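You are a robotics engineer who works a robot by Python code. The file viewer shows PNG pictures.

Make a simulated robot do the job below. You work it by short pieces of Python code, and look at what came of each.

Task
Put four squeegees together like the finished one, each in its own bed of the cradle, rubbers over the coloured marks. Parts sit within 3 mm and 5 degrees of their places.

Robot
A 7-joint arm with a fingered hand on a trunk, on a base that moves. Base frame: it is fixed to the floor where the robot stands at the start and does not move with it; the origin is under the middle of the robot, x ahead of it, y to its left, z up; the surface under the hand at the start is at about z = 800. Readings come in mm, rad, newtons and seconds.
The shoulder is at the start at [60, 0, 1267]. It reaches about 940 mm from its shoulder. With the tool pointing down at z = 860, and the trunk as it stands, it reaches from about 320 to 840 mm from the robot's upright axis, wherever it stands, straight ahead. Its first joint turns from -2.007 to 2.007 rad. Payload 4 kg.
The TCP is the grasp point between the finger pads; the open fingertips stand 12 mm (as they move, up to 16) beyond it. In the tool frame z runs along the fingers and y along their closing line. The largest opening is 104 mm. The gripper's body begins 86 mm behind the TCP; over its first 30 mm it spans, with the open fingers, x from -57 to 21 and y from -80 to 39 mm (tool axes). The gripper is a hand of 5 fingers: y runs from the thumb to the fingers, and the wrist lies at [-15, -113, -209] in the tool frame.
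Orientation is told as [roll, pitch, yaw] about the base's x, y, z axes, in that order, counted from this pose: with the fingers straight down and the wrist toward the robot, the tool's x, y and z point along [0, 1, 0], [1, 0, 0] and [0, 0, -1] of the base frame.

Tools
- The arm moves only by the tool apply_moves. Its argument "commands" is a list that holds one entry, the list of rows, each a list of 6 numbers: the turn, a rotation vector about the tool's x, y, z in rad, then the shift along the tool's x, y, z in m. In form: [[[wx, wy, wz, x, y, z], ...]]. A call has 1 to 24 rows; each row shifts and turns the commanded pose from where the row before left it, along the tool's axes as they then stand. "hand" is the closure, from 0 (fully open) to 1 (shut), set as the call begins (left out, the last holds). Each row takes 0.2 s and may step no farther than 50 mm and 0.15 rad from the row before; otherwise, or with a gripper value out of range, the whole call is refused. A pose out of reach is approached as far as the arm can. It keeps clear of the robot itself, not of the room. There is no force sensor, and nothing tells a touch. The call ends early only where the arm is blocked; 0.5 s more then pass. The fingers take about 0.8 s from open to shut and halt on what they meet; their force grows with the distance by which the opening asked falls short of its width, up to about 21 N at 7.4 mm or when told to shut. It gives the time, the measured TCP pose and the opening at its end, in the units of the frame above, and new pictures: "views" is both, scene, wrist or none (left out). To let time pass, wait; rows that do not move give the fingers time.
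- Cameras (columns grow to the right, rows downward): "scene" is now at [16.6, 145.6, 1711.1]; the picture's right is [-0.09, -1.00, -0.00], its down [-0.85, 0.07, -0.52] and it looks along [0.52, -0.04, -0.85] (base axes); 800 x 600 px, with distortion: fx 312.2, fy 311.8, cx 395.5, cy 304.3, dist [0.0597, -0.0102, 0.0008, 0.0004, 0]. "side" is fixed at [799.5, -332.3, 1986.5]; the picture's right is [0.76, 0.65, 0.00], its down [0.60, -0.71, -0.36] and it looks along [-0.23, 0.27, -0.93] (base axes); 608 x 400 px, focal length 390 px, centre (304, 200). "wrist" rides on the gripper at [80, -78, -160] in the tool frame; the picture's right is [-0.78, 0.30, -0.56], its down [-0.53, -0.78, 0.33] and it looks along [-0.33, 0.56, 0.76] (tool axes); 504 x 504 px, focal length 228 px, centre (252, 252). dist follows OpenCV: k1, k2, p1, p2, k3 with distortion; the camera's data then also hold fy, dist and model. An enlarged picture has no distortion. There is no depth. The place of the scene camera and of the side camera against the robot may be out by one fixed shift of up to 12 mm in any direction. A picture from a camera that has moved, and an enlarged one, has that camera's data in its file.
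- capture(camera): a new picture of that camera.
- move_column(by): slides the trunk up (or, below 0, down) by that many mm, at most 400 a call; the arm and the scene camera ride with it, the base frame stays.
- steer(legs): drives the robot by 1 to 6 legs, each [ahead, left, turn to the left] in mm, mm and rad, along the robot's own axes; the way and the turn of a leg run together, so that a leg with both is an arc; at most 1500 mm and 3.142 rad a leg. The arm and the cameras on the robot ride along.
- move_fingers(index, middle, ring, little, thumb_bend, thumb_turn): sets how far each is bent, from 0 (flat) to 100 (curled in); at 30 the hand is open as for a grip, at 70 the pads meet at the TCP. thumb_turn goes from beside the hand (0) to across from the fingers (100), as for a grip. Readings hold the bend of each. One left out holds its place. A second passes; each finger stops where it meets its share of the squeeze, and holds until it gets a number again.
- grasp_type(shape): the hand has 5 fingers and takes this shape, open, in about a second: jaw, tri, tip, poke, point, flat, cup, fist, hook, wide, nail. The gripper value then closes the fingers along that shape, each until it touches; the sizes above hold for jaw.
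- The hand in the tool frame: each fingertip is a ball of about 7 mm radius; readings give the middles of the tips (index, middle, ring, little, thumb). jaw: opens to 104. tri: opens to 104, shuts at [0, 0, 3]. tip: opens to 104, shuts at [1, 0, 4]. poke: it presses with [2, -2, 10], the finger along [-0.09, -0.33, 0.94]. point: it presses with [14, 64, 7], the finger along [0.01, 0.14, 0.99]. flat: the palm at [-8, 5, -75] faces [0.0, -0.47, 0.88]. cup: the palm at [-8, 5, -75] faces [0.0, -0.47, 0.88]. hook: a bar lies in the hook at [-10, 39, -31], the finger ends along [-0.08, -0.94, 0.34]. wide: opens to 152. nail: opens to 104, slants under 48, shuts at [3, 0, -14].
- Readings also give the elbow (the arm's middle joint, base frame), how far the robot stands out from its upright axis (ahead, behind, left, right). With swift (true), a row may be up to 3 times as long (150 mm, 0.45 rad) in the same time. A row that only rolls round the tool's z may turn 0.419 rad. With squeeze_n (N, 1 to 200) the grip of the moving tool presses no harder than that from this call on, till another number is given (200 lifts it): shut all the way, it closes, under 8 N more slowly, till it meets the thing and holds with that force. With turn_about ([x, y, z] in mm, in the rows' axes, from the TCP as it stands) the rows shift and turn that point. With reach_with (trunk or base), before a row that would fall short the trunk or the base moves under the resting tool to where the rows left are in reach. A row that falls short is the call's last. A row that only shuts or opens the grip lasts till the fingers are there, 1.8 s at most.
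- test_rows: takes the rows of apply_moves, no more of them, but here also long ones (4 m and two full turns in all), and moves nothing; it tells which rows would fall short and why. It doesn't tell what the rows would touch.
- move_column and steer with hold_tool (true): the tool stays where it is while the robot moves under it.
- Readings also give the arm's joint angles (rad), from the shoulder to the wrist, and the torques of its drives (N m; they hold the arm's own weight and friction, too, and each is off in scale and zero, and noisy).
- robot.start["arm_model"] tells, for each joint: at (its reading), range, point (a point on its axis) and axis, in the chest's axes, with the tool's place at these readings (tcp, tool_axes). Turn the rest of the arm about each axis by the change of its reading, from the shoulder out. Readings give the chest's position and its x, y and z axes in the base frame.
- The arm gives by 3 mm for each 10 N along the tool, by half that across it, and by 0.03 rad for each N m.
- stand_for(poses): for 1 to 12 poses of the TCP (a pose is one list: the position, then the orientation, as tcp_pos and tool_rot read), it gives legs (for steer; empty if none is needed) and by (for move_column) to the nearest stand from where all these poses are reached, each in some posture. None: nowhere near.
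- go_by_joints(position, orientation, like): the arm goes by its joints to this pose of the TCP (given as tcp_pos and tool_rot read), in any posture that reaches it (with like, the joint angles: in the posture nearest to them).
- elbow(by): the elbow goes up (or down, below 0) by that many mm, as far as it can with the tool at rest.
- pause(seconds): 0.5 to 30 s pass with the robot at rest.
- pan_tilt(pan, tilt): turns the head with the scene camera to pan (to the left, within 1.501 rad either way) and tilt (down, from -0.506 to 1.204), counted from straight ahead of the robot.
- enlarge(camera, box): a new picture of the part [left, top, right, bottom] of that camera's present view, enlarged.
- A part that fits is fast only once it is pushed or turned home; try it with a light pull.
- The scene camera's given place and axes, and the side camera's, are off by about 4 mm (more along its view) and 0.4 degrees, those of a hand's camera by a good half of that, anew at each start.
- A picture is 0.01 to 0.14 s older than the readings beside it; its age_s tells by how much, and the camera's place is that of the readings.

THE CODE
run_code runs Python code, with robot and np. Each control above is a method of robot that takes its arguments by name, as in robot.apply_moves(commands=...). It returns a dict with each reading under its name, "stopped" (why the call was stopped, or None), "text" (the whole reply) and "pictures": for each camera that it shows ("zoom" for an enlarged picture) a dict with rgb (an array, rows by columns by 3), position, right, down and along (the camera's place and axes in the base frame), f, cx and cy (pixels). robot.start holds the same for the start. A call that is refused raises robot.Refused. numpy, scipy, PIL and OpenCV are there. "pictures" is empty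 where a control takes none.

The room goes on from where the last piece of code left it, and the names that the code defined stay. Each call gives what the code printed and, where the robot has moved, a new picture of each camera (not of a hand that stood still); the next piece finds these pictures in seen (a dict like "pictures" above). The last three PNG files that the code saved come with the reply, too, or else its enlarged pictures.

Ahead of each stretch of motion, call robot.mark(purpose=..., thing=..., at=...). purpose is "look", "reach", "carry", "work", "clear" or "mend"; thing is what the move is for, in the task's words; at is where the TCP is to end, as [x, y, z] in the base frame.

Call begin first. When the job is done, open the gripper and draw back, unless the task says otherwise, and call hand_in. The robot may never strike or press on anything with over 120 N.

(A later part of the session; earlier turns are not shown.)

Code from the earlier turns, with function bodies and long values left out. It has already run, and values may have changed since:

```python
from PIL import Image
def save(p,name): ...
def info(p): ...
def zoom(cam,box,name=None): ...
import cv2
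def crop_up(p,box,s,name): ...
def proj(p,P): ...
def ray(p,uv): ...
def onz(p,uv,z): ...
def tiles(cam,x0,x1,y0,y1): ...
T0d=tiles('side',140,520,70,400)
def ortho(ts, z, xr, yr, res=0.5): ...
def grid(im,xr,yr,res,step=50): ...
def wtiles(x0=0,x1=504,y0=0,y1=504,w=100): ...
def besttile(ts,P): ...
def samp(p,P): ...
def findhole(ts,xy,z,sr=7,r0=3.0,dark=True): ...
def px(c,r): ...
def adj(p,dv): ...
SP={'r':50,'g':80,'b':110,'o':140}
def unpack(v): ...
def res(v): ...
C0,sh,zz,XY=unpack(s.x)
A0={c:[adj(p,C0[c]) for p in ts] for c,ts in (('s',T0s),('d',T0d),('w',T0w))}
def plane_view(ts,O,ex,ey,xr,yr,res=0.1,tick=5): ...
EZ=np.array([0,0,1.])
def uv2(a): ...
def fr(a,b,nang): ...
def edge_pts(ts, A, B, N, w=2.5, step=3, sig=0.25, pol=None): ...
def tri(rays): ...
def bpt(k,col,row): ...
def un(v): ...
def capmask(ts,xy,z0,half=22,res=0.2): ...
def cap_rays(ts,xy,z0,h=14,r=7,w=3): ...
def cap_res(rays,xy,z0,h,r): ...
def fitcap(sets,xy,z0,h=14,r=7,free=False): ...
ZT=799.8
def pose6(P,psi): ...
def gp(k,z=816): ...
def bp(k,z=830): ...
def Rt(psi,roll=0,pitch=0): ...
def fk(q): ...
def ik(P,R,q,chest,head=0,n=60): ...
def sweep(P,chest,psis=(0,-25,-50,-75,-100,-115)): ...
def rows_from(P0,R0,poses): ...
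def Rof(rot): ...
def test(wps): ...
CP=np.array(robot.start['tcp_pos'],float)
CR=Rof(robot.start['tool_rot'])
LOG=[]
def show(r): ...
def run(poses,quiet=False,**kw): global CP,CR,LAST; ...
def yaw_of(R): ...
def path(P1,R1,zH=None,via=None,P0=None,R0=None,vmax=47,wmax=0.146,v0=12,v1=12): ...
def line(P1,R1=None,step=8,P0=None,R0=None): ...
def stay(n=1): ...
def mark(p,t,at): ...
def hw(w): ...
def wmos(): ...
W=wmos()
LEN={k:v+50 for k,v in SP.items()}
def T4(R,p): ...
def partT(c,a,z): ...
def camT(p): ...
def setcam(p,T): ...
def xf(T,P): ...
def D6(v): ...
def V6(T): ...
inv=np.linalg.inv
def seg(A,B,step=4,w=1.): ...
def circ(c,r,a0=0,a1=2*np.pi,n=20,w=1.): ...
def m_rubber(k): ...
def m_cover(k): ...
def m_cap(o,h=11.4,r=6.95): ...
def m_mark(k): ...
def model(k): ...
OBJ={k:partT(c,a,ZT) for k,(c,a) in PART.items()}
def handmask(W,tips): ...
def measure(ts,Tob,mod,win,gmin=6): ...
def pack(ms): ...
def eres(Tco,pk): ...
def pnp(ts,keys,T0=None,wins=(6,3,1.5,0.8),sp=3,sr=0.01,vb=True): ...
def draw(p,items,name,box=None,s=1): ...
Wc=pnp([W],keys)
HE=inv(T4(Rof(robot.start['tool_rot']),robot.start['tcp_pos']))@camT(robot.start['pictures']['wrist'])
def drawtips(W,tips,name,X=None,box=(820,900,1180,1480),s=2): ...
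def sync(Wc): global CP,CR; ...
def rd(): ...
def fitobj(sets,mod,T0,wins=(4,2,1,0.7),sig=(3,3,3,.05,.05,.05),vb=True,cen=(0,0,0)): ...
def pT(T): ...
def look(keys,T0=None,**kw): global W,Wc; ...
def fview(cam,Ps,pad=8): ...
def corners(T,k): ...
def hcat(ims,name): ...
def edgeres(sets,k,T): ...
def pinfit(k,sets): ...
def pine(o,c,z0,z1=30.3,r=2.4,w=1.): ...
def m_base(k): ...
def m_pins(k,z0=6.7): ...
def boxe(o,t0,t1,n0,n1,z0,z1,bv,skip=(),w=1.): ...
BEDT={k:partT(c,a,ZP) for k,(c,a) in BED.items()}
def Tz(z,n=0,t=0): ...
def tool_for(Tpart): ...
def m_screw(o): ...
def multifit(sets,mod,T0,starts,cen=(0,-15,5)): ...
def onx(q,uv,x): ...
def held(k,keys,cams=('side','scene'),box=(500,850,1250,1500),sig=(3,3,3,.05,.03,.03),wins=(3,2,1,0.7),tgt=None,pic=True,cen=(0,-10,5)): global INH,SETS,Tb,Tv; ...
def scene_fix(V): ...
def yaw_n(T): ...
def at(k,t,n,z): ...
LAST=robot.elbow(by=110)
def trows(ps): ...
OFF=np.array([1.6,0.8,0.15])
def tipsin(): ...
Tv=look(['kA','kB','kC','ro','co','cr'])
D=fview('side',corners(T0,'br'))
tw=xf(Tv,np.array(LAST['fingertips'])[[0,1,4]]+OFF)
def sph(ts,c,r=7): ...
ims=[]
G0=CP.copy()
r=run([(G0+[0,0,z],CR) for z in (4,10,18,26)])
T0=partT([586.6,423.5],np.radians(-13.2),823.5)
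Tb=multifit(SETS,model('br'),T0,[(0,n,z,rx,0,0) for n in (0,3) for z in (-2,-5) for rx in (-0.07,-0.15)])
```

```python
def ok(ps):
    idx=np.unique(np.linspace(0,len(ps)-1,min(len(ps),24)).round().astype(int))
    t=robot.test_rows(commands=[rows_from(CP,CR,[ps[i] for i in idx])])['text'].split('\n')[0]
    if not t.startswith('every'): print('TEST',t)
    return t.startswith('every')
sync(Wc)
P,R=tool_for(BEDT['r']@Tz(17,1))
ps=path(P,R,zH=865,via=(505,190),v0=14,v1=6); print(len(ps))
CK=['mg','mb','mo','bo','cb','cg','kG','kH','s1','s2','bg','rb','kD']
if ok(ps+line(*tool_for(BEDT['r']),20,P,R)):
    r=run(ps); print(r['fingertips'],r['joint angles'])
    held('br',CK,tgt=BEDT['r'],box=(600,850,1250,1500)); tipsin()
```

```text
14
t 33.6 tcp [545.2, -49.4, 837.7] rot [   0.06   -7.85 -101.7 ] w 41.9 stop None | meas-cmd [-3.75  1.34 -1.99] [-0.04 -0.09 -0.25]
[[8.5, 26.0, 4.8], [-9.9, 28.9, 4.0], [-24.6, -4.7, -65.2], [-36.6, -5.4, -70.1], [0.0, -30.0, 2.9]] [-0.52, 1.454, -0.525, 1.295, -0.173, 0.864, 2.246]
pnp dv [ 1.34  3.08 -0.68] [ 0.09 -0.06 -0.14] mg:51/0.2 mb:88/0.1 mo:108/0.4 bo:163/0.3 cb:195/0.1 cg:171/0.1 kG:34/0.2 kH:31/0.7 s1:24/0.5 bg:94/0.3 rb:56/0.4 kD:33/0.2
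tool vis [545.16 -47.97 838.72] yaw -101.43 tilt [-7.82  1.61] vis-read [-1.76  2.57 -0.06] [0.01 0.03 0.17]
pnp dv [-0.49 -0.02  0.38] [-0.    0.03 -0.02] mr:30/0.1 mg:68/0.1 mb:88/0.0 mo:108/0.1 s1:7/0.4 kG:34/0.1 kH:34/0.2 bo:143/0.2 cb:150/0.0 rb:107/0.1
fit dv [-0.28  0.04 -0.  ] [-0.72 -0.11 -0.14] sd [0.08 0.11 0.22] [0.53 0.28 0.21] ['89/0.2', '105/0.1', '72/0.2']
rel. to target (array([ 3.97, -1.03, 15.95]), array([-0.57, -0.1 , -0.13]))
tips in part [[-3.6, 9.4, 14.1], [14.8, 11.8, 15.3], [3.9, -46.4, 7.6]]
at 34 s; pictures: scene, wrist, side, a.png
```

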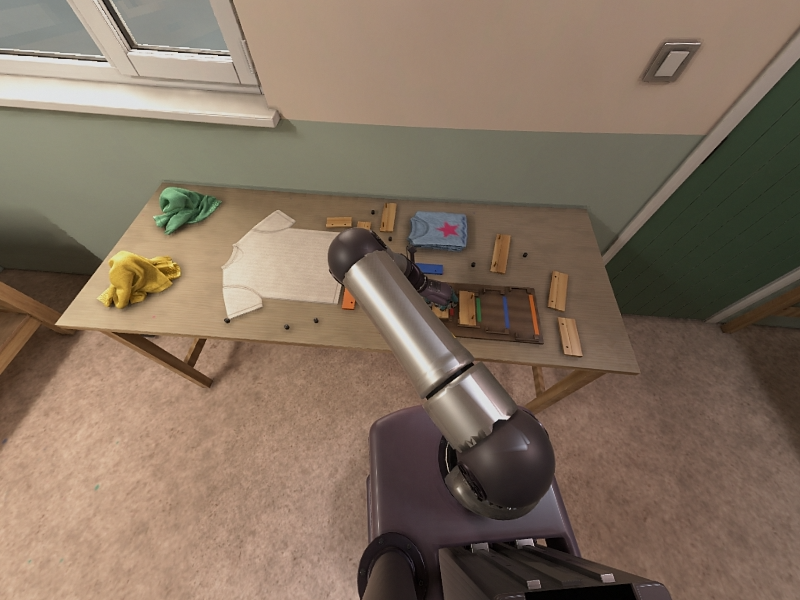

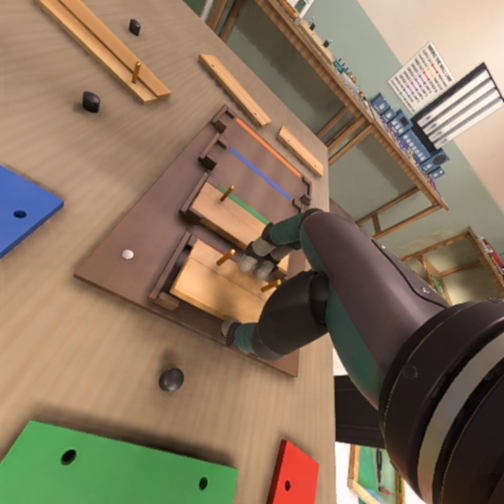

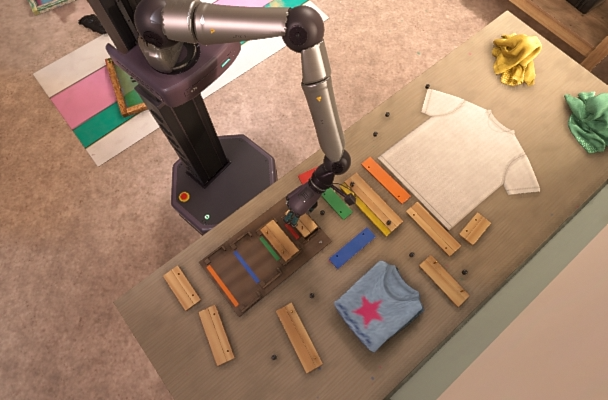

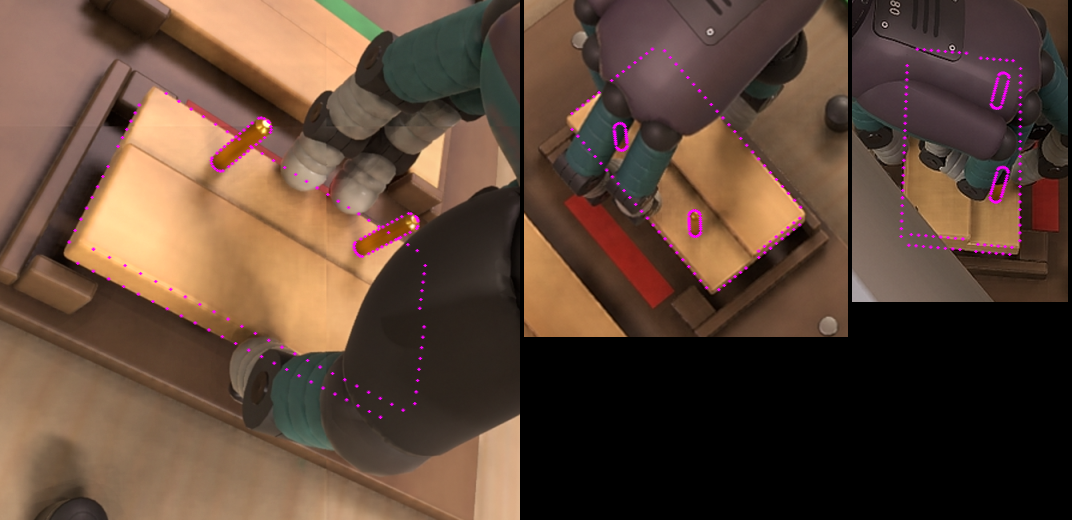

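```python
def goto_part(Ts,**kw): return run([tool_for(T) for T in Ts],**kw)
B=BEDT['r']
r=goto_part([B@Tz(15,0.9,0.5),B@Tz(12,0.8),B@Tz(8,0.6)])
held('br',CK,tgt=B,box=(600,850,1250,1500))
```

```text
t 35.0 tcp [549.1, -51.3, 829.3] rot [  -0.17   -8.54 -101.47] w 41.9 stop None | meas-cmd [ 0.36 -1.16 -1.28] [ 0.06  0.25 -0.2 ]
pnp dv [ 0.69  2.85 -0.72] [ 0.08 -0.03 -0.08] mg:52/0.2 mb:88/0.1 mo:108/0.2 bo:160/0.3 cb:197/0.1 cg:172/0.1 kG:34/0.2 kH:31/0.6 s1:24/0.4 bg:90/0.2 rb:58/0.5 kD:33/0.2
tool vis [549.07 -49.8  829.88] yaw -101.35 tilt [-8.36  1.87] vis-read [-1.18  2.45 -0.32] [-0.01  0.02  0.12]
pnp dv [-0.5  -0.06  0.32] [-0.01  0.03 -0.02] mr:28/0.2 mg:68/0.1 mb:88/0.0 mo:108/0.0 kG:34/0.1 kH:34/0.2 bo:144/0.2 cb:153/0.0 rb:112/0.1
fit dv [-0.1  -0.07 -0.11] [ 0.46 -0.16  0.02] sd [0.09 0.12 0.21] [0.54 0.29 0.2 ] ['90/0.2', '105/0.1', '74/0.2']
rel. to target (array([-0.26,  0.2 ,  7.25]), array([ 0.48, -0.43, -0.06]))
at 35 s; pictures: scene, wrist, side, a.png
```

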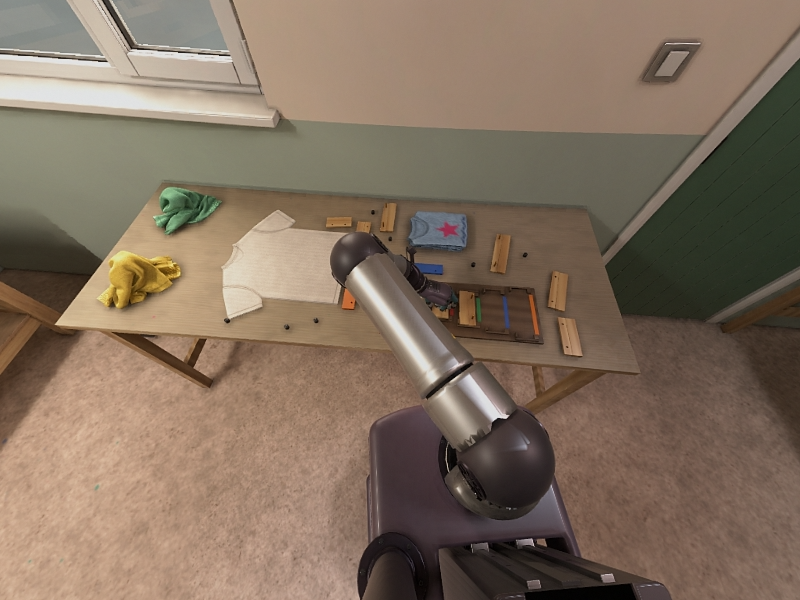

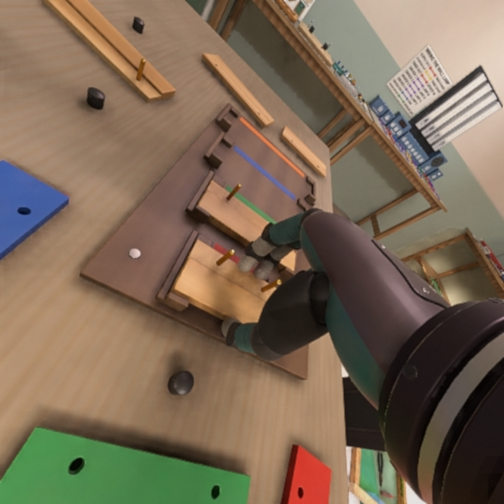

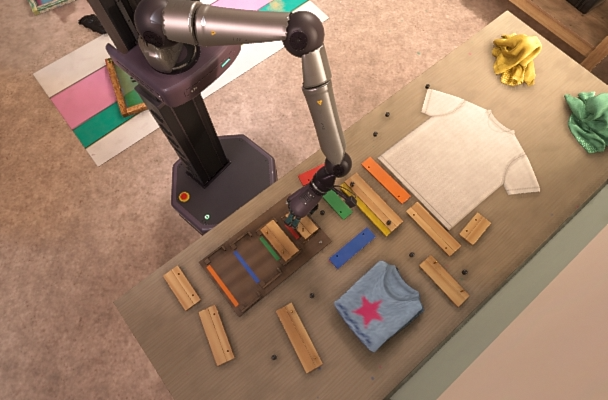

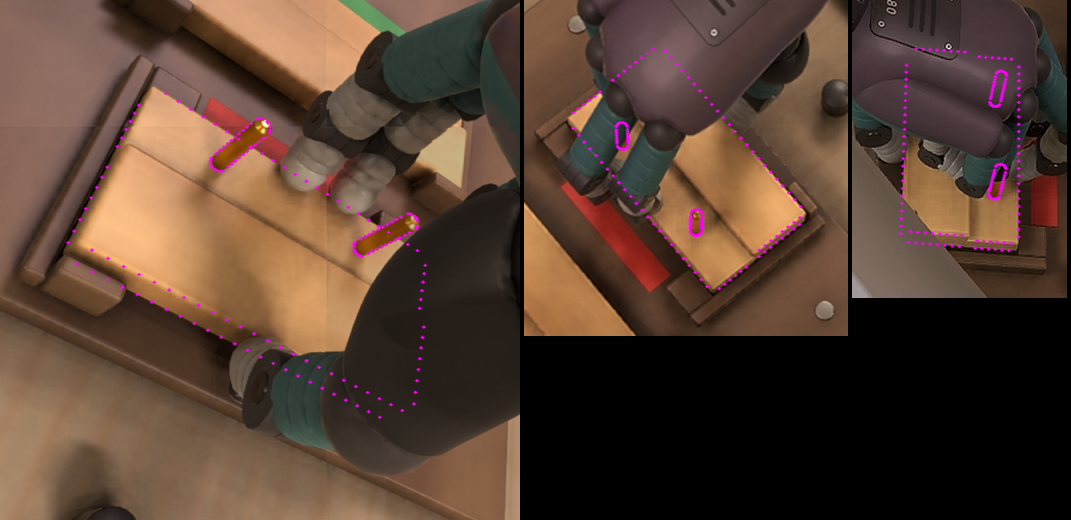

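```python
G0=CP.copy(); r=run([(G0+[0,0,-3],CR),(G0+[0,0,-6.3],CR)]); 
mark('clear','base of the red squeegee',CP+[0,0,30])
r=run(stay(),hand=hw(62)); OBJ['br']=BEDT['r'].copy()
psi=yaw_n(OBJ['rr'])-180; G=at('rr',0,10.5,800)
mark('reach','red rubber',G)
ps=path(G+[0,0,55],psi,zH=885,v0=10,v1=10); print(len(ps))
if ok(ps+line(G,psi,30,*ps[-1])):
    r=run(ps); LAST=robot.grasp_type(shape='nail'); print(LAST['fingertips'],LAST['bend'])
    r=run(line(G+[0,0,32],psi,8),hand=hw(48)); print(r['fingertips'],r['bend'],r['joint angles'])
    Tv=look(['rr','rg','ro','kD','rb','kC','s2','mr'])
    def settle(k,cams=('side','scene'),z=None,pic=True):
        sets=[fview(c,corners(OBJ[k],k)) for c in cams]; sets=[scene_fix(V) if c=='scene' else V for c,V in zip(cams,sets)]
        T=fitobj(sets,model(k),OBJ[k],wins=(2,1,0.7)); print(k,'rel',pT(inv(BEDT[k[1]])@T))
        OBJ[k]=fitobj(sets,model(k),OBJ[k],wins=(2,1,0.7),sig=(3,3,1e-3,1e-4,1e-4,.05),vb=False); print(k,'flat',pT(inv(BEDT[k[1]])@OBJ[k]))
        return [draw(besttile(V,T[:3,3])[0],[(T,model(k))],None,s=1.3) for V in sets]
    hcat(settle('br')+[drawtips(W,np.array(LAST['fingertips'])+OFF,None,box=(700,850,1250,1500),s=1.3)],'a.png')
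```

```text
t 35.6 tcp [549.4, -51.0, 824.7] rot [  -0.17   -8.54 -101.47] w 41.9 stop None | meas-cmd [ 0.33 -1.2   1.12] [ 0.03 -0.02 -0.12]
t 37.1 tcp [549.4, -50.9, 824.2] rot [  -0.17   -8.54 -101.47] w 61.9 stop None | meas-cmd [ 0.33 -1.1   0.62] [ 0.03 -0.02 -0.12]
12
t 40.1 tcp [474.4, 101.5, 854.9] rot [  0.29   0.23 -23.61] w 61.6 stop None | meas-cmd [-0.48 -1.87 -0.1 ] [ 0.35  0.1  -0.26]
[[1.8, 58.6, 2.4], [-9.6, -2.9, -42.2], [-25.2, -7.2, -57.0], [-37.5, -7.7, -62.4], [0.0, -59.1, 2.1]] [30.0, 90.0, 95.0, 96.0, 33.0, 97.0]
t 42.3 tcp [475.7, 101.6, 835.3] rot [  0.34   0.17 -23.49] w 53.0 stop None | meas-cmd [ 0.82 -1.77  3.3 ] [ 0.38  0.02 -0.15]
[[1.2, 30.5, -9.4], [-9.5, -2.9, -47.6], [-24.4, -6.9, -56.2], [-36.5, -7.7, -62.3], [1.3, -31.7, -11.5]] [58.0, 93.0, 95.0, 96.0, 38.0, 100.0] [-1.199, 1.557, -0.801, 1.925, -0.464, -0.361, 2.032]
pnp dv [ 0.33 -1.25 -1.19] [ 0.   -0.16 -0.16] rg:159/0.2 ro:214/0.2 rb:193/0.1
tool vis [475.58 101.94 834.17] yaw -23.43 tilt [ 0.27 -0.04] vis-read [0.72 0.94 1.27] [0.09 0.11 0.18]
pnp dv [-0.54 -0.24  0.23] [-0.01  0.03 -0.01] mr:48/0.0 mg:68/0.1 mb:88/0.0 mo:108/0.1 s1:24/0.1 s2:24/0.2 kG:34/0.1 kH:34/0.2 bo:144/0.2 cb:152/0.0 rb:181/0.1 kD:34/0.1 rg:73/0.1
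fit dv [-0.02  0.5  -0.15] [-0.53  0.03 -0.  ] sd [0.13 0.13 0.28] [0.54 0.38 0.17] ['128/0.2', '149/0.1']
br rel (array([-0.02,  0.5 , -0.15]), array([-0.53,  0.03, -0.  ]))
br flat (array([ 0.04,  0.61, -0.  ]), array([-0.  ,  0.  , -0.01]))
at 42 s; pictures: scene, wrist, side, a.png
```

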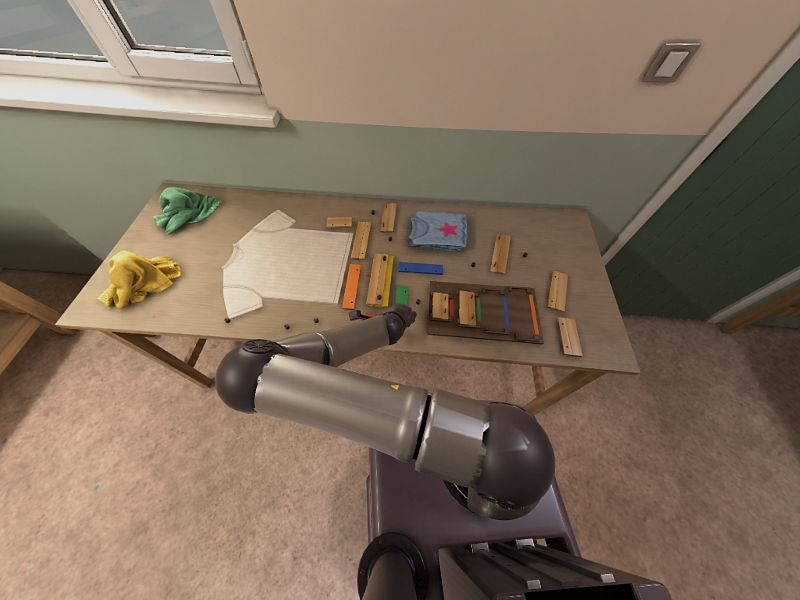

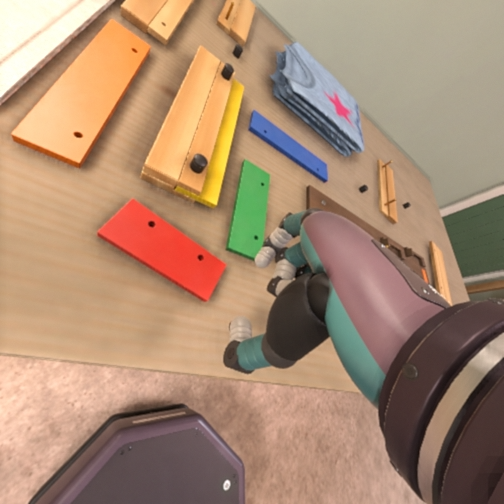

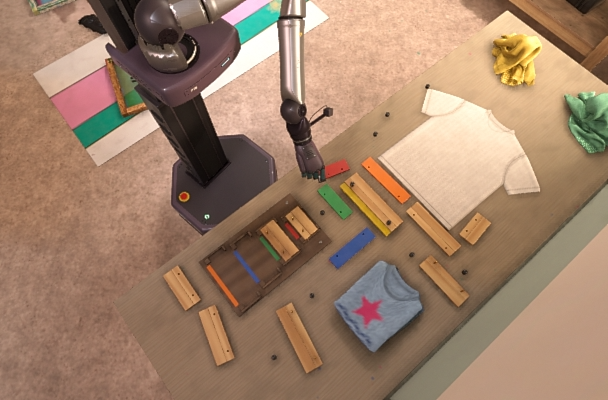

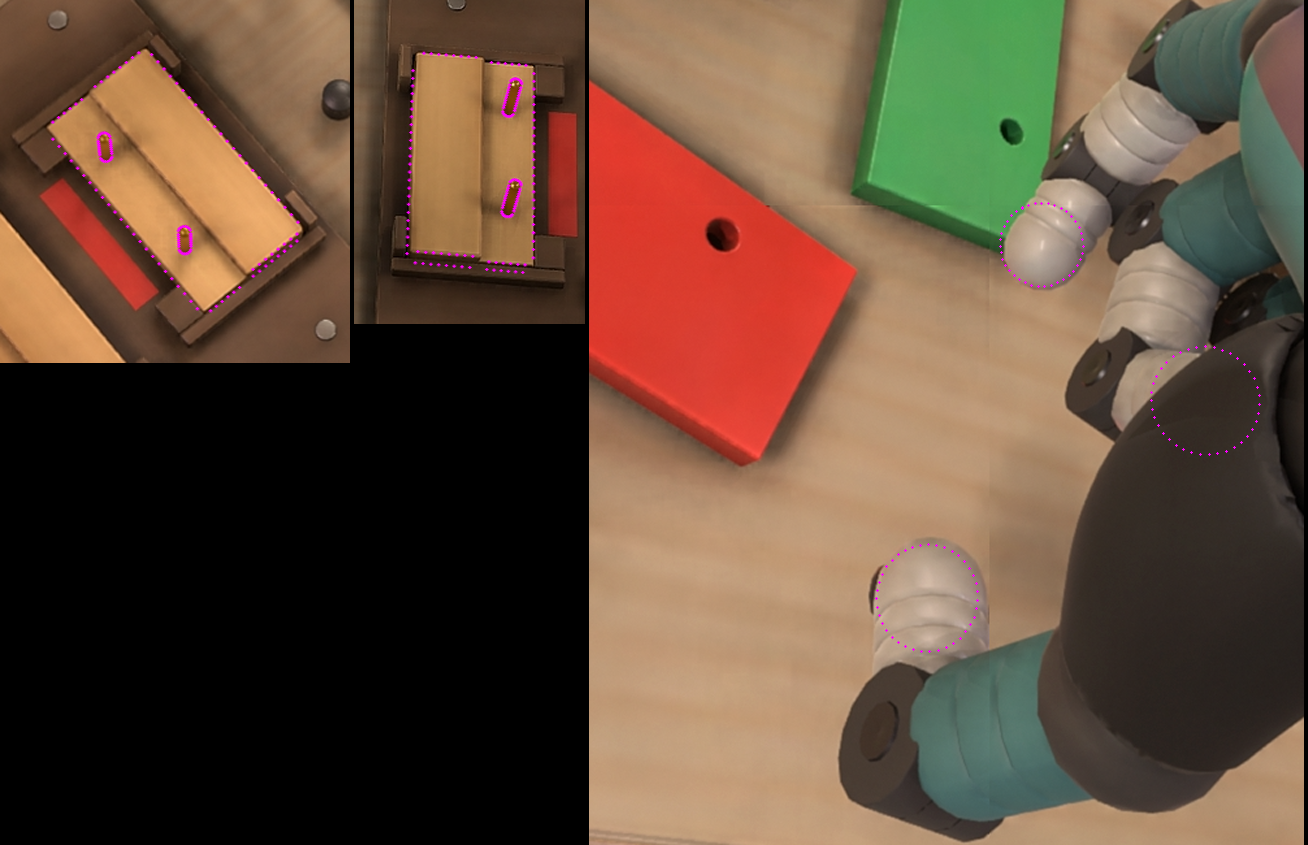

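```python
h1=onz(Wc[0],(151.5*4,224*4),ZT+7); h2=onz(Wc[0],(200*4,257.5*4),ZT+7); print(h1,h2,np.linalg.norm(h1-h2))
c,a=fr(h1[:2],h2[:2],157); Tn=fitobj([Wc],model('rr'),partT(c,a,ZT),sig=(3,3,1e-3,1e-4,1e-4,.05)); print(pT(Tn),pT(OBJ['rr']))
ims=[draw(SETS[0][0],[(OBJ['rr'],model('rr'))],None,box=(900,1600,1500,2016),s=0.8)]
ims.append(zoom('side',[280,140,380,206])['rgb'])
hcat(ims,'a.png')
for cp,cr,r in LOG[-4:]: print(cp,r['tcp_pos'],r['joint angles'],r['elbow'],r['time_s'])
print(np.array([p for p,_ in ps]))
```

```text
[534.45 179.41 806.8 ] [511.96 135.06 806.8 ] 49.72390968254131
fit dv [-0.5  -0.17 -0.  ] [-0.    0.    0.19] sd [0.06 0.06 0.  ] [0.01 0.01 0.11] ['136/0.2']
(array([523.14, 156.71, 799.8 ]), array([-0.  ,  0.  , 63.31])) (array([484.52,  99.21, 799.8 ]), array([ 0.  ,  0.  , 66.65]))
[549.07 -49.8  823.58] [549.4, -51.0, 824.7] [-0.511, 1.499, -0.525, 1.244, -0.169, 0.881, 2.253] [364.4, 171.8, 1292.7] 35.6
[549.07 -49.8  823.58] [549.4, -50.9, 824.2] [-0.511, 1.501, -0.525, 1.243, -0.169, 0.88, 2.255] [364.4, 171.8, 1292.7] 37.1
[474.88 103.37 855.  ] [474.4, 101.5, 854.9] [-1.203, 1.492, -0.819, 1.969, -0.513, -0.358, 2.033] [186.4, 325.9, 1292.4] 40.1
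[474.88 103.37 832.  ] [475.7, 101.6, 835.3] [-1.199, 1.557, -0.801, 1.925, -0.464, -0.361, 2.032] [188.7, 325.2, 1273.1] 42.3
[[548.93 -49.51 839.78]
 [544.75 -40.88 864.91]
 [537.14 -25.17 874.48]
 [529.53  -9.46 878.59]
 [521.92   6.25 880.79]
 [514.31  21.96 881.95]
 [506.7   37.68 882.36]
 [499.09  53.39 882.09]
 [491.48  69.1  881.03]
 [483.87  84.81 878.53]
 [476.32 100.4  870.37]
 [474.88 103.37 855.  ]]
at 42 s; pictures: a.png
```

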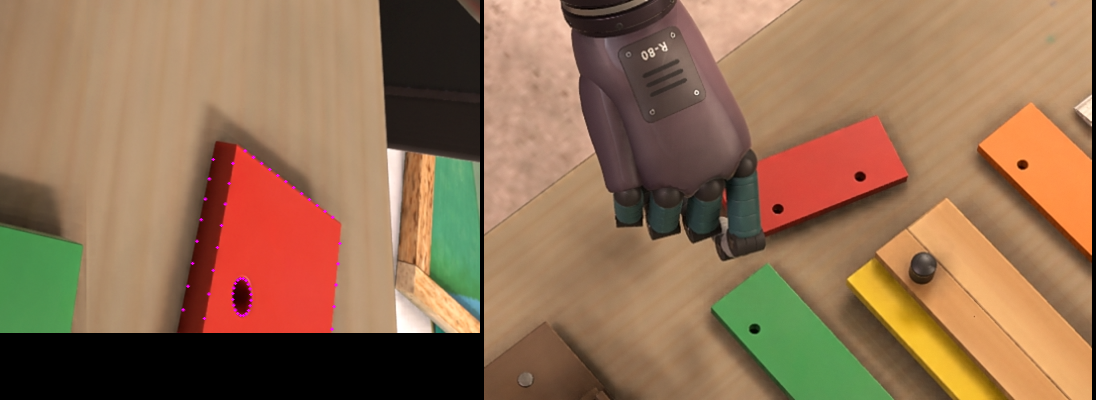

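```python
OBJ['rr']=Tn
q=setcam(W,HE)
for nm,uv,x in (('DIP',(1067.7,963),9),('PIP',(1138.5,880.8),9),('thIP',(921.5,1411.5),11),('thnail',(700+283/1.3,850+590/1.3),5)):
    print(nm,onx(q,uv,x+OFF[0])-OFF)
LEN['y']=220; SP['y']=170
y1=findhole(A0['d'],[590,150],ZT+21,sr=3)
c1=fitcap([A0['s'],A0['d']],[590,152],ZT+20.6)[0]; c2=fitcap([A0['s'],A0['d'],A0['w']],[760,123],ZT+20.6)[0]; print(c1,c2,np.linalg.norm(c1-c2))
print(fitcap([A0['s'],A0['d'],A0['w']],c2,ZT+20.6,free=True))
c,a=fr(c1,c2,-100); OBJ['ry']=partT(c,a,ZT+6.8); OBJ['ry']=fitobj([A0['s'],A0['d']],lambda o:boxe(o,-110,110,-10,31,0,7,.1,('n0',)),OBJ['ry'],wins=(1.5,.7),sig=(1,1,1,1e-4,1e-4,.01))
print(xf(inv(OBJ['rr'])@OBJ['ry'],[[110,31,7],[110,11,14],[110,-41,14],[85,0,28]]))
Dall=tiles('side',140,520,70,400); Dall=[adj(p,C0['d']) for p in Dall]
def survey(Dall,keys=None):
    out=[]
    for k in keys or OBJ:
        if k[0] in 'ms' or k=='ry': continue
        ms=measure(Dall,OBJ[k],model(k),1.0); n=len(model(k)(xf(inv(OBJ[k]),Dall[0]['position'])))
        good=np.sum(abs(eres(inv(camT(Dall[0]))@OBJ[k],pack(ms)))<0.6) if ms else 0; out.append('%s %.2f'%(k,good/n))
    print(' | '.join(out))
survey(Dall)
xr=(330,1100);yr=(-540,700); Image.fromarray(grid(ortho(Dall,806,xr,yr,1.0),xr,yr,1.0)).save('a.png')
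```

```text
DIP [  9.    40.67 -21.82]
PIP [  9.    54.24 -40.01]
thIP [ 11.   -53.2  -28.86]
thnail [  5.   -31.39  -1.54]
[592.64 149.92] [765.41 118.87] 175.53683970749017
(array([765.65, 118.9 ]), np.float64(13.012785629540048), np.float64(6.629003530000124), np.float64(0.20075977774257137))
fit dv [-0.26 -0.92 -2.44] [ 0.    0.   -0.03] sd [0.29 0.25 0.64] [0.01 0.01 0.12] ['80/0.2', '118/0.1']
[[ -9.88 -52.6   11.36]
 [  9.3  -46.93  18.36]
 [ 59.16 -32.17  18.36]
 [ 26.94 -67.78  32.36]]
br 0.72 | bg 0.90 | bb 0.97 | bo 0.92 | rr 0.84 | rg 0.73 | rb 0.92 | ro 1.00 | cr 0.96 | cg 0.92 | cb 1.00 | co 1.00 | kA 0.94 | kB 1.00 | kC 1.00 | kD 0.97 | kE 1.00 | kF 0.94 | kG 0.88 | kH 0.76
at 42 s; pictures: a.png
```

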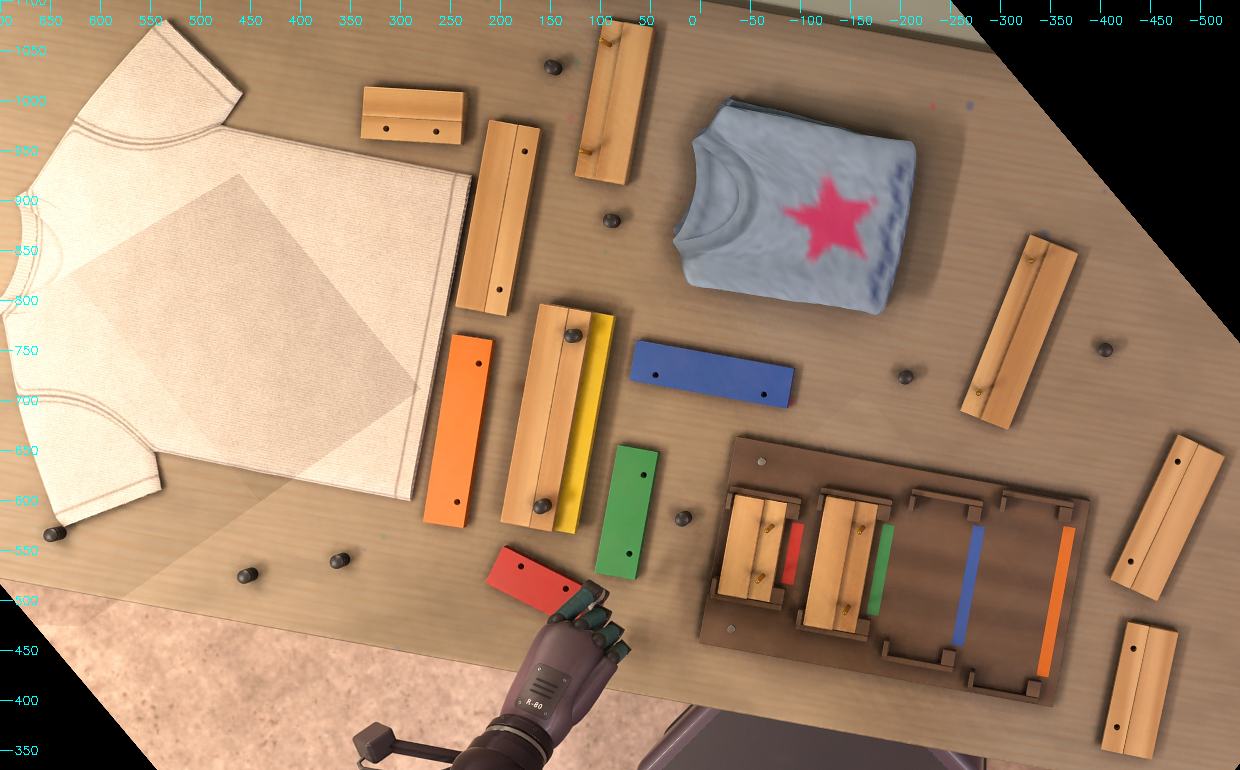

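```python
sync(Wc); psi=yaw_n(OBJ['rr'])-180; R=Rt(psi)
def grip_pt(k,n,z,tipc): P=at(k,0,n,z); return P-R@np.array([tipc[0],tipc[1],0])
G=grip_pt('rr',10.5,799.5,(2.8,0.2))
mark('reach','red rubber',G)
ps=path(G+[0,0,13],psi,zH=835,v0=14,v1=5); r=run(ps); print(len(ps),r['fingertips'])
def rel(k): 
    print('tips in',k,xf(inv(OBJ[k])@Tv,np.array(LAST['fingertips'])[[0,1,4]]+OFF).round(1).tolist(),'dyaw %.2f'%((yaw_of(Tv[:3,:3])-yaw_n(OBJ[k])+90)%180-90))
Tv=look(['rr','rg','ro','rb','kC','kB','co']); rel('rr')
hcat([drawtips(W,np.array(LAST['fingertips'])+OFF,None,box=(650,850,1250,1500),s=1)],'a.png')
```

```text
t 43.8 tcp [511.5, 158.4, 810.2] rot [  0.    -0.23 -26.64] w 47.4 stop None | meas-cmd [-0.82 -0.62 -2.3 ] [-0.1  -0.2   0.05]
4 [[0.7, 31.2, -14.4], [-9.5, -2.9, -47.6], [-25.8, -7.0, -54.5], [-36.5, -7.7, -62.3], [1.3, -30.9, -13.8]]
pnp dv [ 0.12 -0.84  0.36] [ 0.08 -0.02 -0.18] rr:7/0.3 rg:47/0.2 ro:168/0.2 rb:193/0.1 co:105/0.2
tool vis [511.81 160.16 809.83] yaw -26.48 tilt [-0.23 -0.34] vis-read [ 1.15 -0.22  0.15] [-0.05  0.03  0.18]
tips in rr [[0.4, -20.2, 24.5], [-9.9, 14.1, 57.5], [0.8, 41.9, 23.5]] dyaw 0.21
at 44 s; pictures: scene, wrist, side, a.png
```

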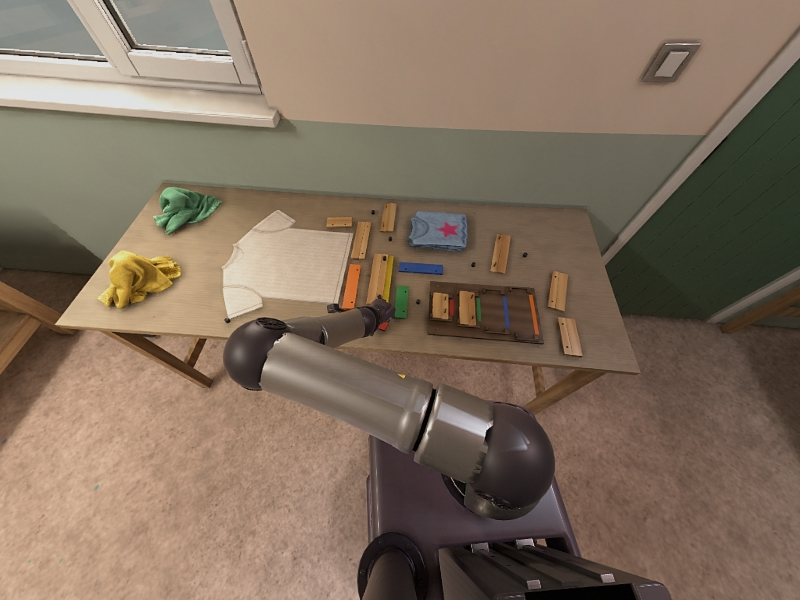

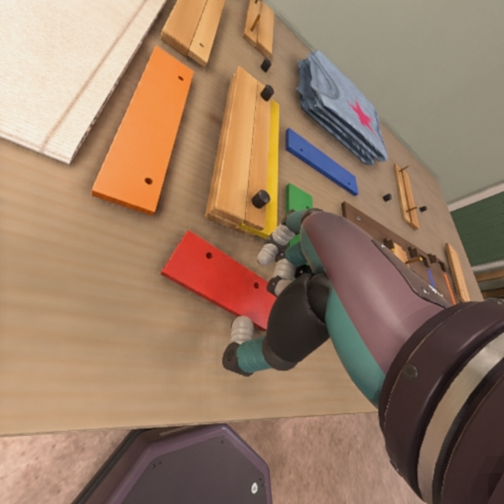

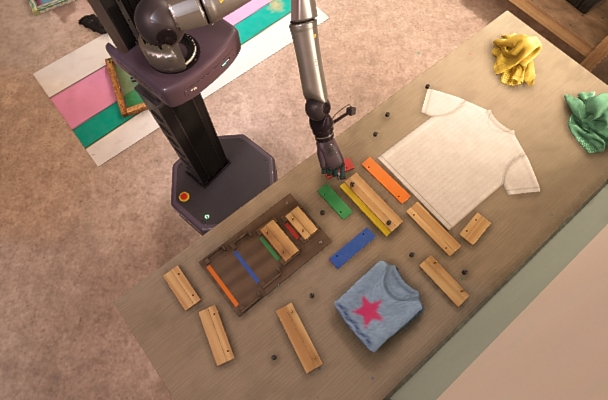

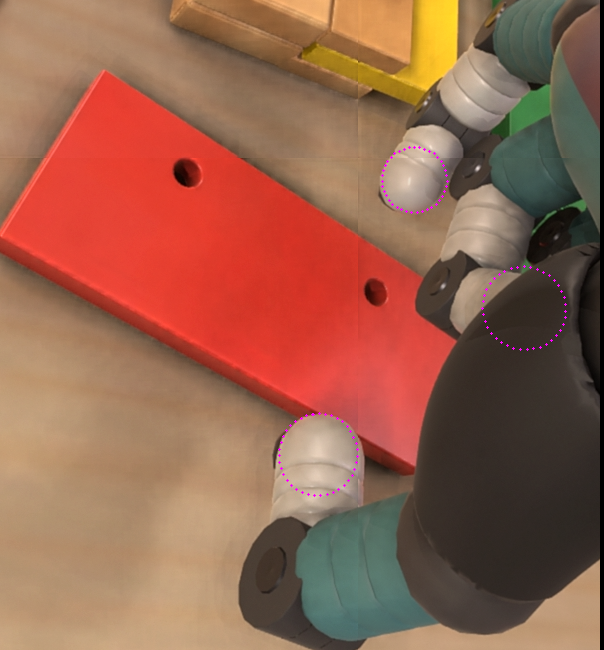

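```python
Wc=pnp([W],['rg','ro','rb','co','kE','kF','bb'])
h1=onz(Wc[0],(650+188,850+172),ZT+7); h2=onz(Wc[0],(650+376,850+293),ZT+7); print(h1,h2,np.linalg.norm(h1-h2))
c,a=fr(h1[:2],h2[:2],157); Tn=fitobj([Wc],model('rr'),partT(c,a,ZT),sig=(3,3,1e-3,1e-4,1e-4,.05)); print(pT(Tn),pT(OBJ['rr']))
D=fview('side',corners(Tn,'rr'),pad=15)
hcat([draw(Wc[0],[(OBJ['rr'],model('rr')),(OBJ['ro'],model('ro'))],None,box=(300,500,1250,1500),s=0.8),draw(D[0],[(OBJ['rr'],model('rr'))],None,box=(0,0,608,400),s=1.3)],'a.png')
```

```text
pnp dv [ 0.05 -0.85  0.35] [ 0.07 -0.01 -0.16] rg:48/0.2 ro:168/0.2 rb:193/0.1 co:104/0.3 kE:32/0.7 bb:183/0.2
[543.31 192.85 806.8 ] [520.52 148.26 806.8 ] 50.064813413569425
fit dv [0.1  0.05 0.  ] [-0.   -0.    0.45] sd [0.09 0.07 0.  ] [0.01 0.01 0.15] ['105/0.2']
(array([531.91, 170.66, 799.8 ]), array([-0.  , -0.  , 63.39])) (array([523.14, 156.71, 799.8 ]), array([-0.  ,  0.  , 63.31]))
at 44 s; pictures: a.png
```

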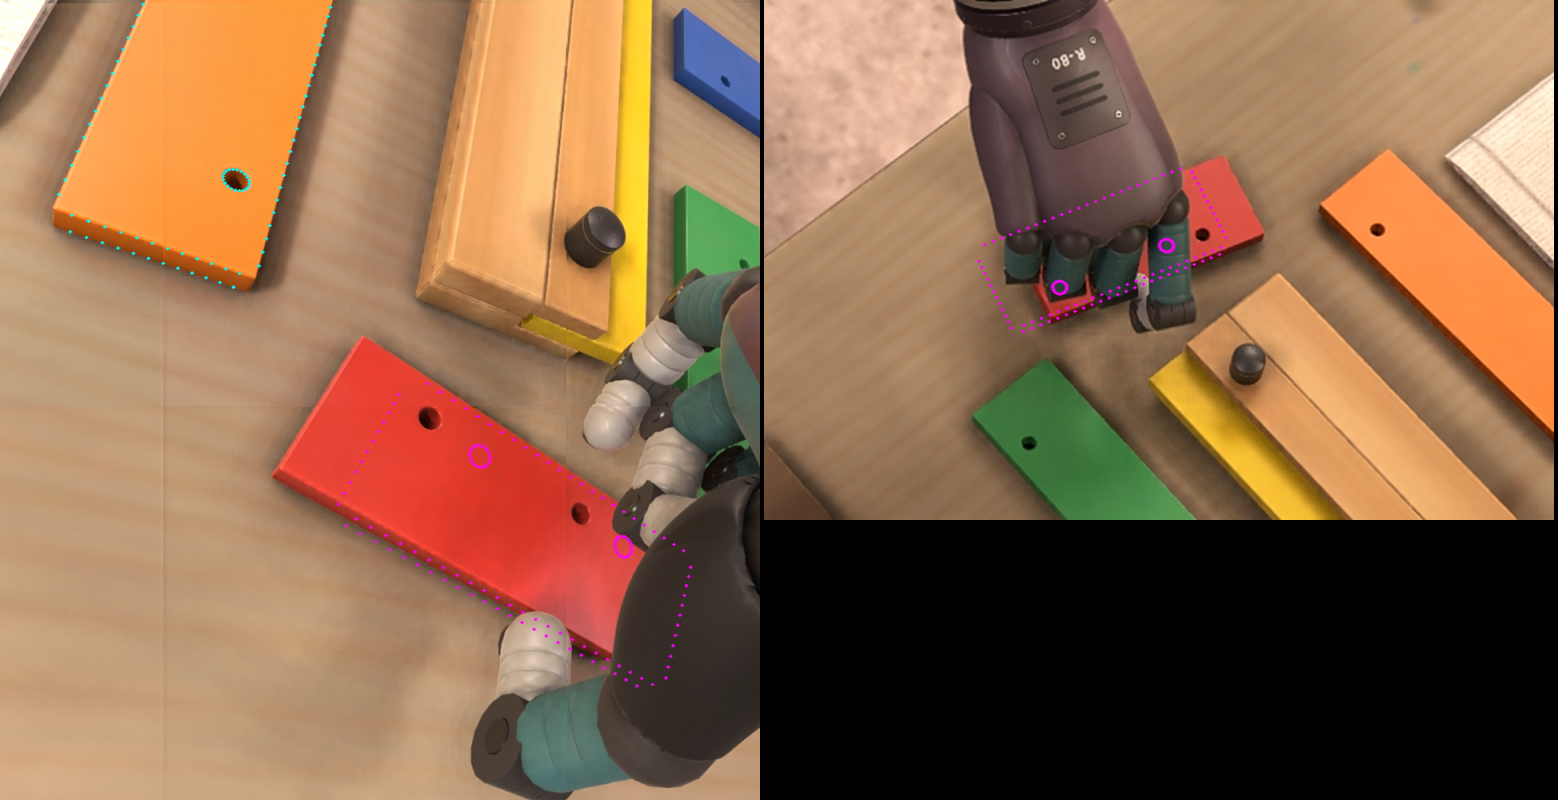

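```python
OBJ['rr']=Tn; Tv=sync(Wc); q=setcam(W,HE)
for nm,uv,x in (('DIP',(1077,953),9),('PIP',(1147,865),9),('thIP',(650+271,850+570),11),('thnail',(650+274,850+452),5),('inail',(650+381,850+198),3),('mDIP',(650+442,850+285),-1),('mPIP',(650+473,850+168),-1)):
    print(nm,onx(q,uv,x+OFF[0])-OFF)
ims=plane_view([adj(p,C0['d']) for p in T0d],OBJ['rr'][:3,3]+[0,0,21],OBJ['rr'][:3,0],OBJ['rr'][:3,1],(-70,110),(-90,40),0.2)
for T in (1,):
    pts=np.array([[-50,-10],[50,-10],[50,31],[-50,31]]); cv2.polylines(ims,[np.int32(np.c_[(pts[:,0]+70)/.2,(40-pts[:,1])/.2])],True,(255,0,0),1)
Image.fromarray(ims).save('a.png')
```

```text
DIP [  9.    42.22 -24.4 ]
PIP [  9.    58.02 -41.41]
thIP [ 11.   -54.42 -29.59]
thnail [  5.   -31.24  -3.86]
inail [ 3.   27.69 -6.63]
mDIP [ -1.     0.44 -33.99]
mPIP [ -1.    27.93 -33.03]
at 44 s; pictures: a.png
```

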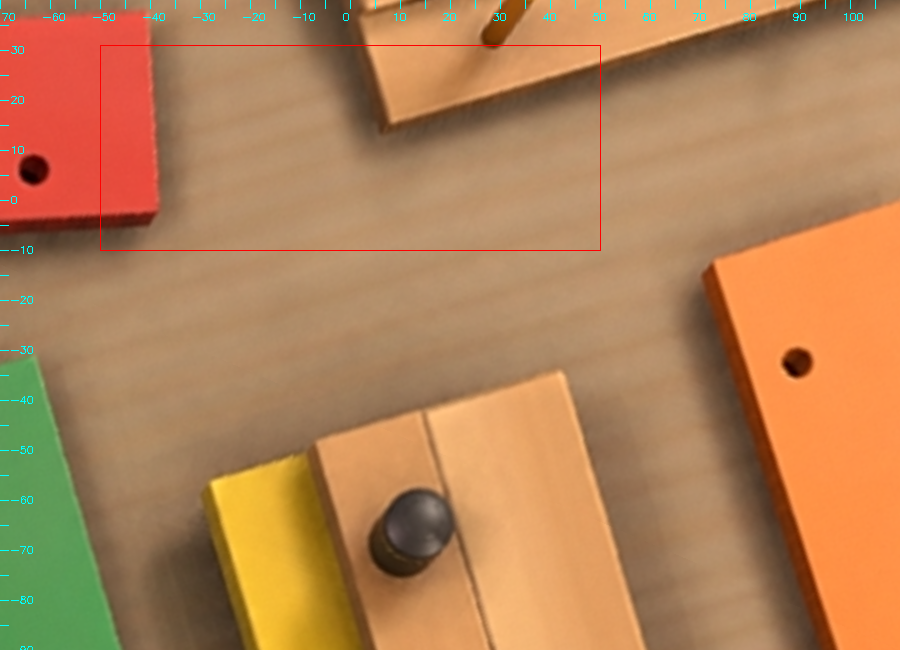

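```python
psi=yaw_n(OBJ['rr'])-180; R=Rt(psi)
G=at('rr',-6,11.2,794.8)-R@np.array([2.6,0.95,0])
mark('reach','red rubber',G)
r=run(line(G+[0,0,11],R,8)); print(r['fingertips'])
Tv=look(['rg','ro','rb','co','kE','kF','bb'])
Tn=fitobj([Wc],model('rr'),OBJ['rr'],sig=(3,3,1e-3,1e-4,1e-4,.05)); OBJ['rr']=Tn; rel('rr')
hcat([draw(Wc[0],[(OBJ['rr'],model('rr'))],None,box=(600,750,1250,1500),s=0.8)],'a.png')
```

```text
t 44.6 tcp [517.3, 167.9, 807.1] rot [ -0.17   0.34 -26.76] w 47.4 stop None | meas-cmd [ 0.1  -0.52  1.3 ] [ 0.    0.38 -0.14]
[[0.7, 31.2, -14.4], [-9.5, -2.9, -47.6], [-25.8, -7.0, -54.5], [-36.5, -7.7, -62.3], [1.3, -30.9, -13.8]]
pnp dv [-0.2  -0.82  0.03] [ 0.08 -0.08 -0.06] rg:30/0.3 ro:168/0.2 rb:193/0.1 co:108/0.3 kE:31/0.6 bb:176/0.2
tool vis [518.71 167.02 807.09] yaw -26.55 tilt [-0.03  0.22] vis-read [1.08 0.46 0.05] [ 0.05 -0.02  0.12]
fit dv [-0.04 -0.03  0.  ] [-0.  -0.   0.1] sd [0.09 0.07 0.  ] [0.01 0.01 0.17] ['82/0.2']
tips in rr [[-6.8, -21.8, 21.4], [-16.9, 12.2, 54.8], [-6.2, 40.3, 21.0]] dyaw -0.04
at 45 s; pictures: scene, wrist, side, a.png
```

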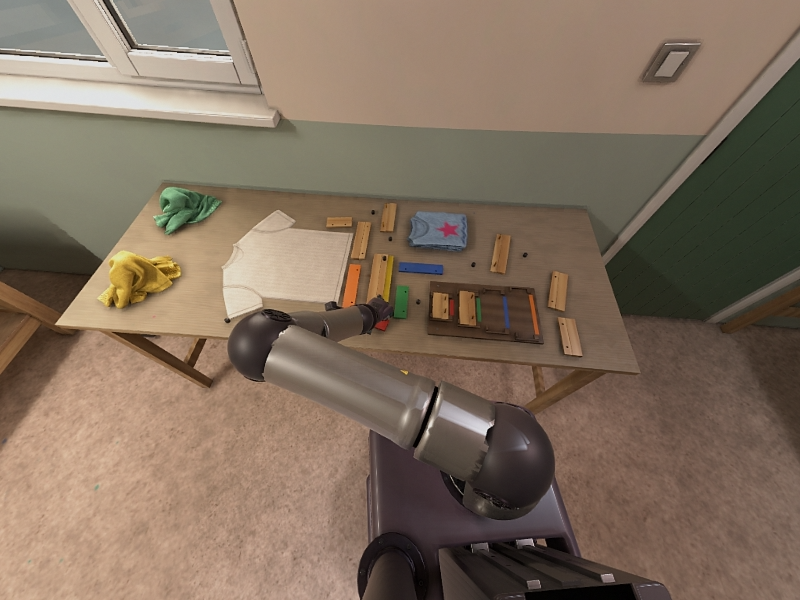

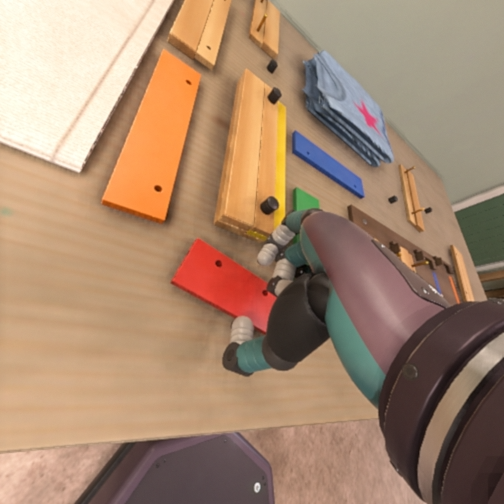

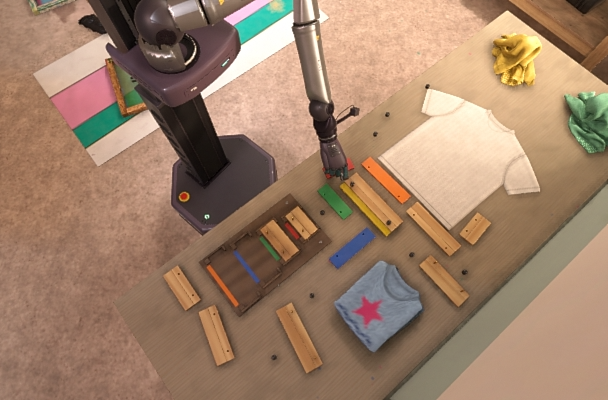

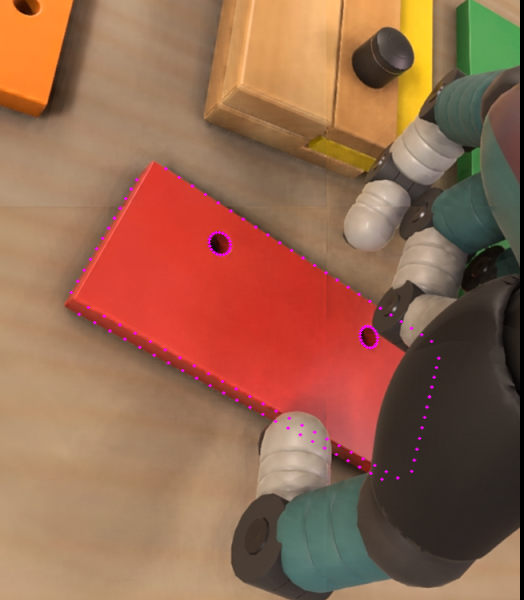

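```python
sync(Wc); G=at('rr',-6,11.2,794.5)-R@np.array([2.6,0.95,0])
r=run([(G+[0,0,8],R),(G+[0,0,3.5],R),(G,R)]); print(r['fingertips'],r['joint torques'])
r=run(stay(),hand=1,squeeze_n=5); print(r['fingertips'],r['joint torques'])
mark('carry','red rubber',bp('r',815))
r=run([(G+[0,0,z],R) for z in (6,14,22,30)]); print(r['fingertips'],r['joint torques'])
Tv=look(['rg','ro','rb','co','kE','kF','bb'])
T0=OBJ['rr'].copy(); T0[2,3]=Tv[2,3]+4; D=fview('side',corners(T0,'rr'))
Tb=multifit([Wc,D],model('rr'),T0,[(0,0,z,rx,0,0) for z in (0,-4) for rx in (-0.07,0.07)],cen=(0,10,4)); INH=inv(Tv)@Tb; print(pT(Tb)); tipsin()
hcat([draw(Wc[0],[(Tb,model('rr'))],None,box=(600,850,1250,1500),s=1),draw(D[0],[(Tb,model('rr'))],None,s=2)],'a.png')
```

```text
t 45.6 tcp [515.1, 166.6, 793.1] rot [ -0.23   0.34 -26.76] w 47.4 stop None | meas-cmd [-2.11 -1.75 -1.4 ] [-0.05  0.41 -0.14]
[[0.7, 31.2, -14.4], [-9.5, -2.9, -47.6], [-25.8, -7.0, -54.5], [-36.5, -7.7, -62.3], [1.3, -30.9, -13.8]] [1.72, -13.18, -7.0, 0.36, -0.08, 0.04, 0.04]
t 46.5 tcp [515.2, 166.9, 793.1] rot [ -0.17   0.34 -26.76] w 40.1 stop None | meas-cmd [-2.01 -1.45 -1.4 ] [ 0.    0.38 -0.14]
[[2.3, 26.4, -14.2], [-8.7, -4.1, -47.5], [-25.5, -6.7, -55.6], [-36.5, -7.7, -62.3], [1.3, -28.0, -15.4]] [1.53, -13.2, -6.55, 0.6, -0.14, 0.2, 0.1]
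t 47.9 tcp [515.4, 166.2, 824.9] rot [ -0.23   0.34 -26.76] w 36.7 stop None | meas-cmd [-1.81 -2.15  0.4 ] [-0.05  0.41 -0.14]
[[2.7, 24.7, -13.8], [-9.0, -3.0, -56.6], [-24.9, -5.0, -64.2], [-36.9, -5.1, -69.2], [1.4, -25.9, -14.7]] [1.78, -13.59, -6.97, -0.18, -0.18, 0.16, 0.04]
pnp dv [ 0.25 -0.45 -0.57] [ 0.   -0.09 -0.03] rg:30/0.3 ro:168/0.1 rb:193/0.1 co:143/0.3 kE:33/0.5 kF:10/0.3 bb:219/0.2
tool vis [516.22 166.99 825.57] yaw -26.56 tilt [-0.08  0.22] vis-read [0.23 0.39 0.58] [0.07 0.03 0.05]
[61, 61, 61, 61]
(array([530.72, 169.53, 829.79]), array([-1.61,  1.05, 65.1 ]))
tips in part [[-5.0, -13.8, 8.9], [-16.5, 12.9, 52.3], [-4.8, 36.7, 11.3]]
at 48 s; pictures: scene, wrist, side, a.png
```

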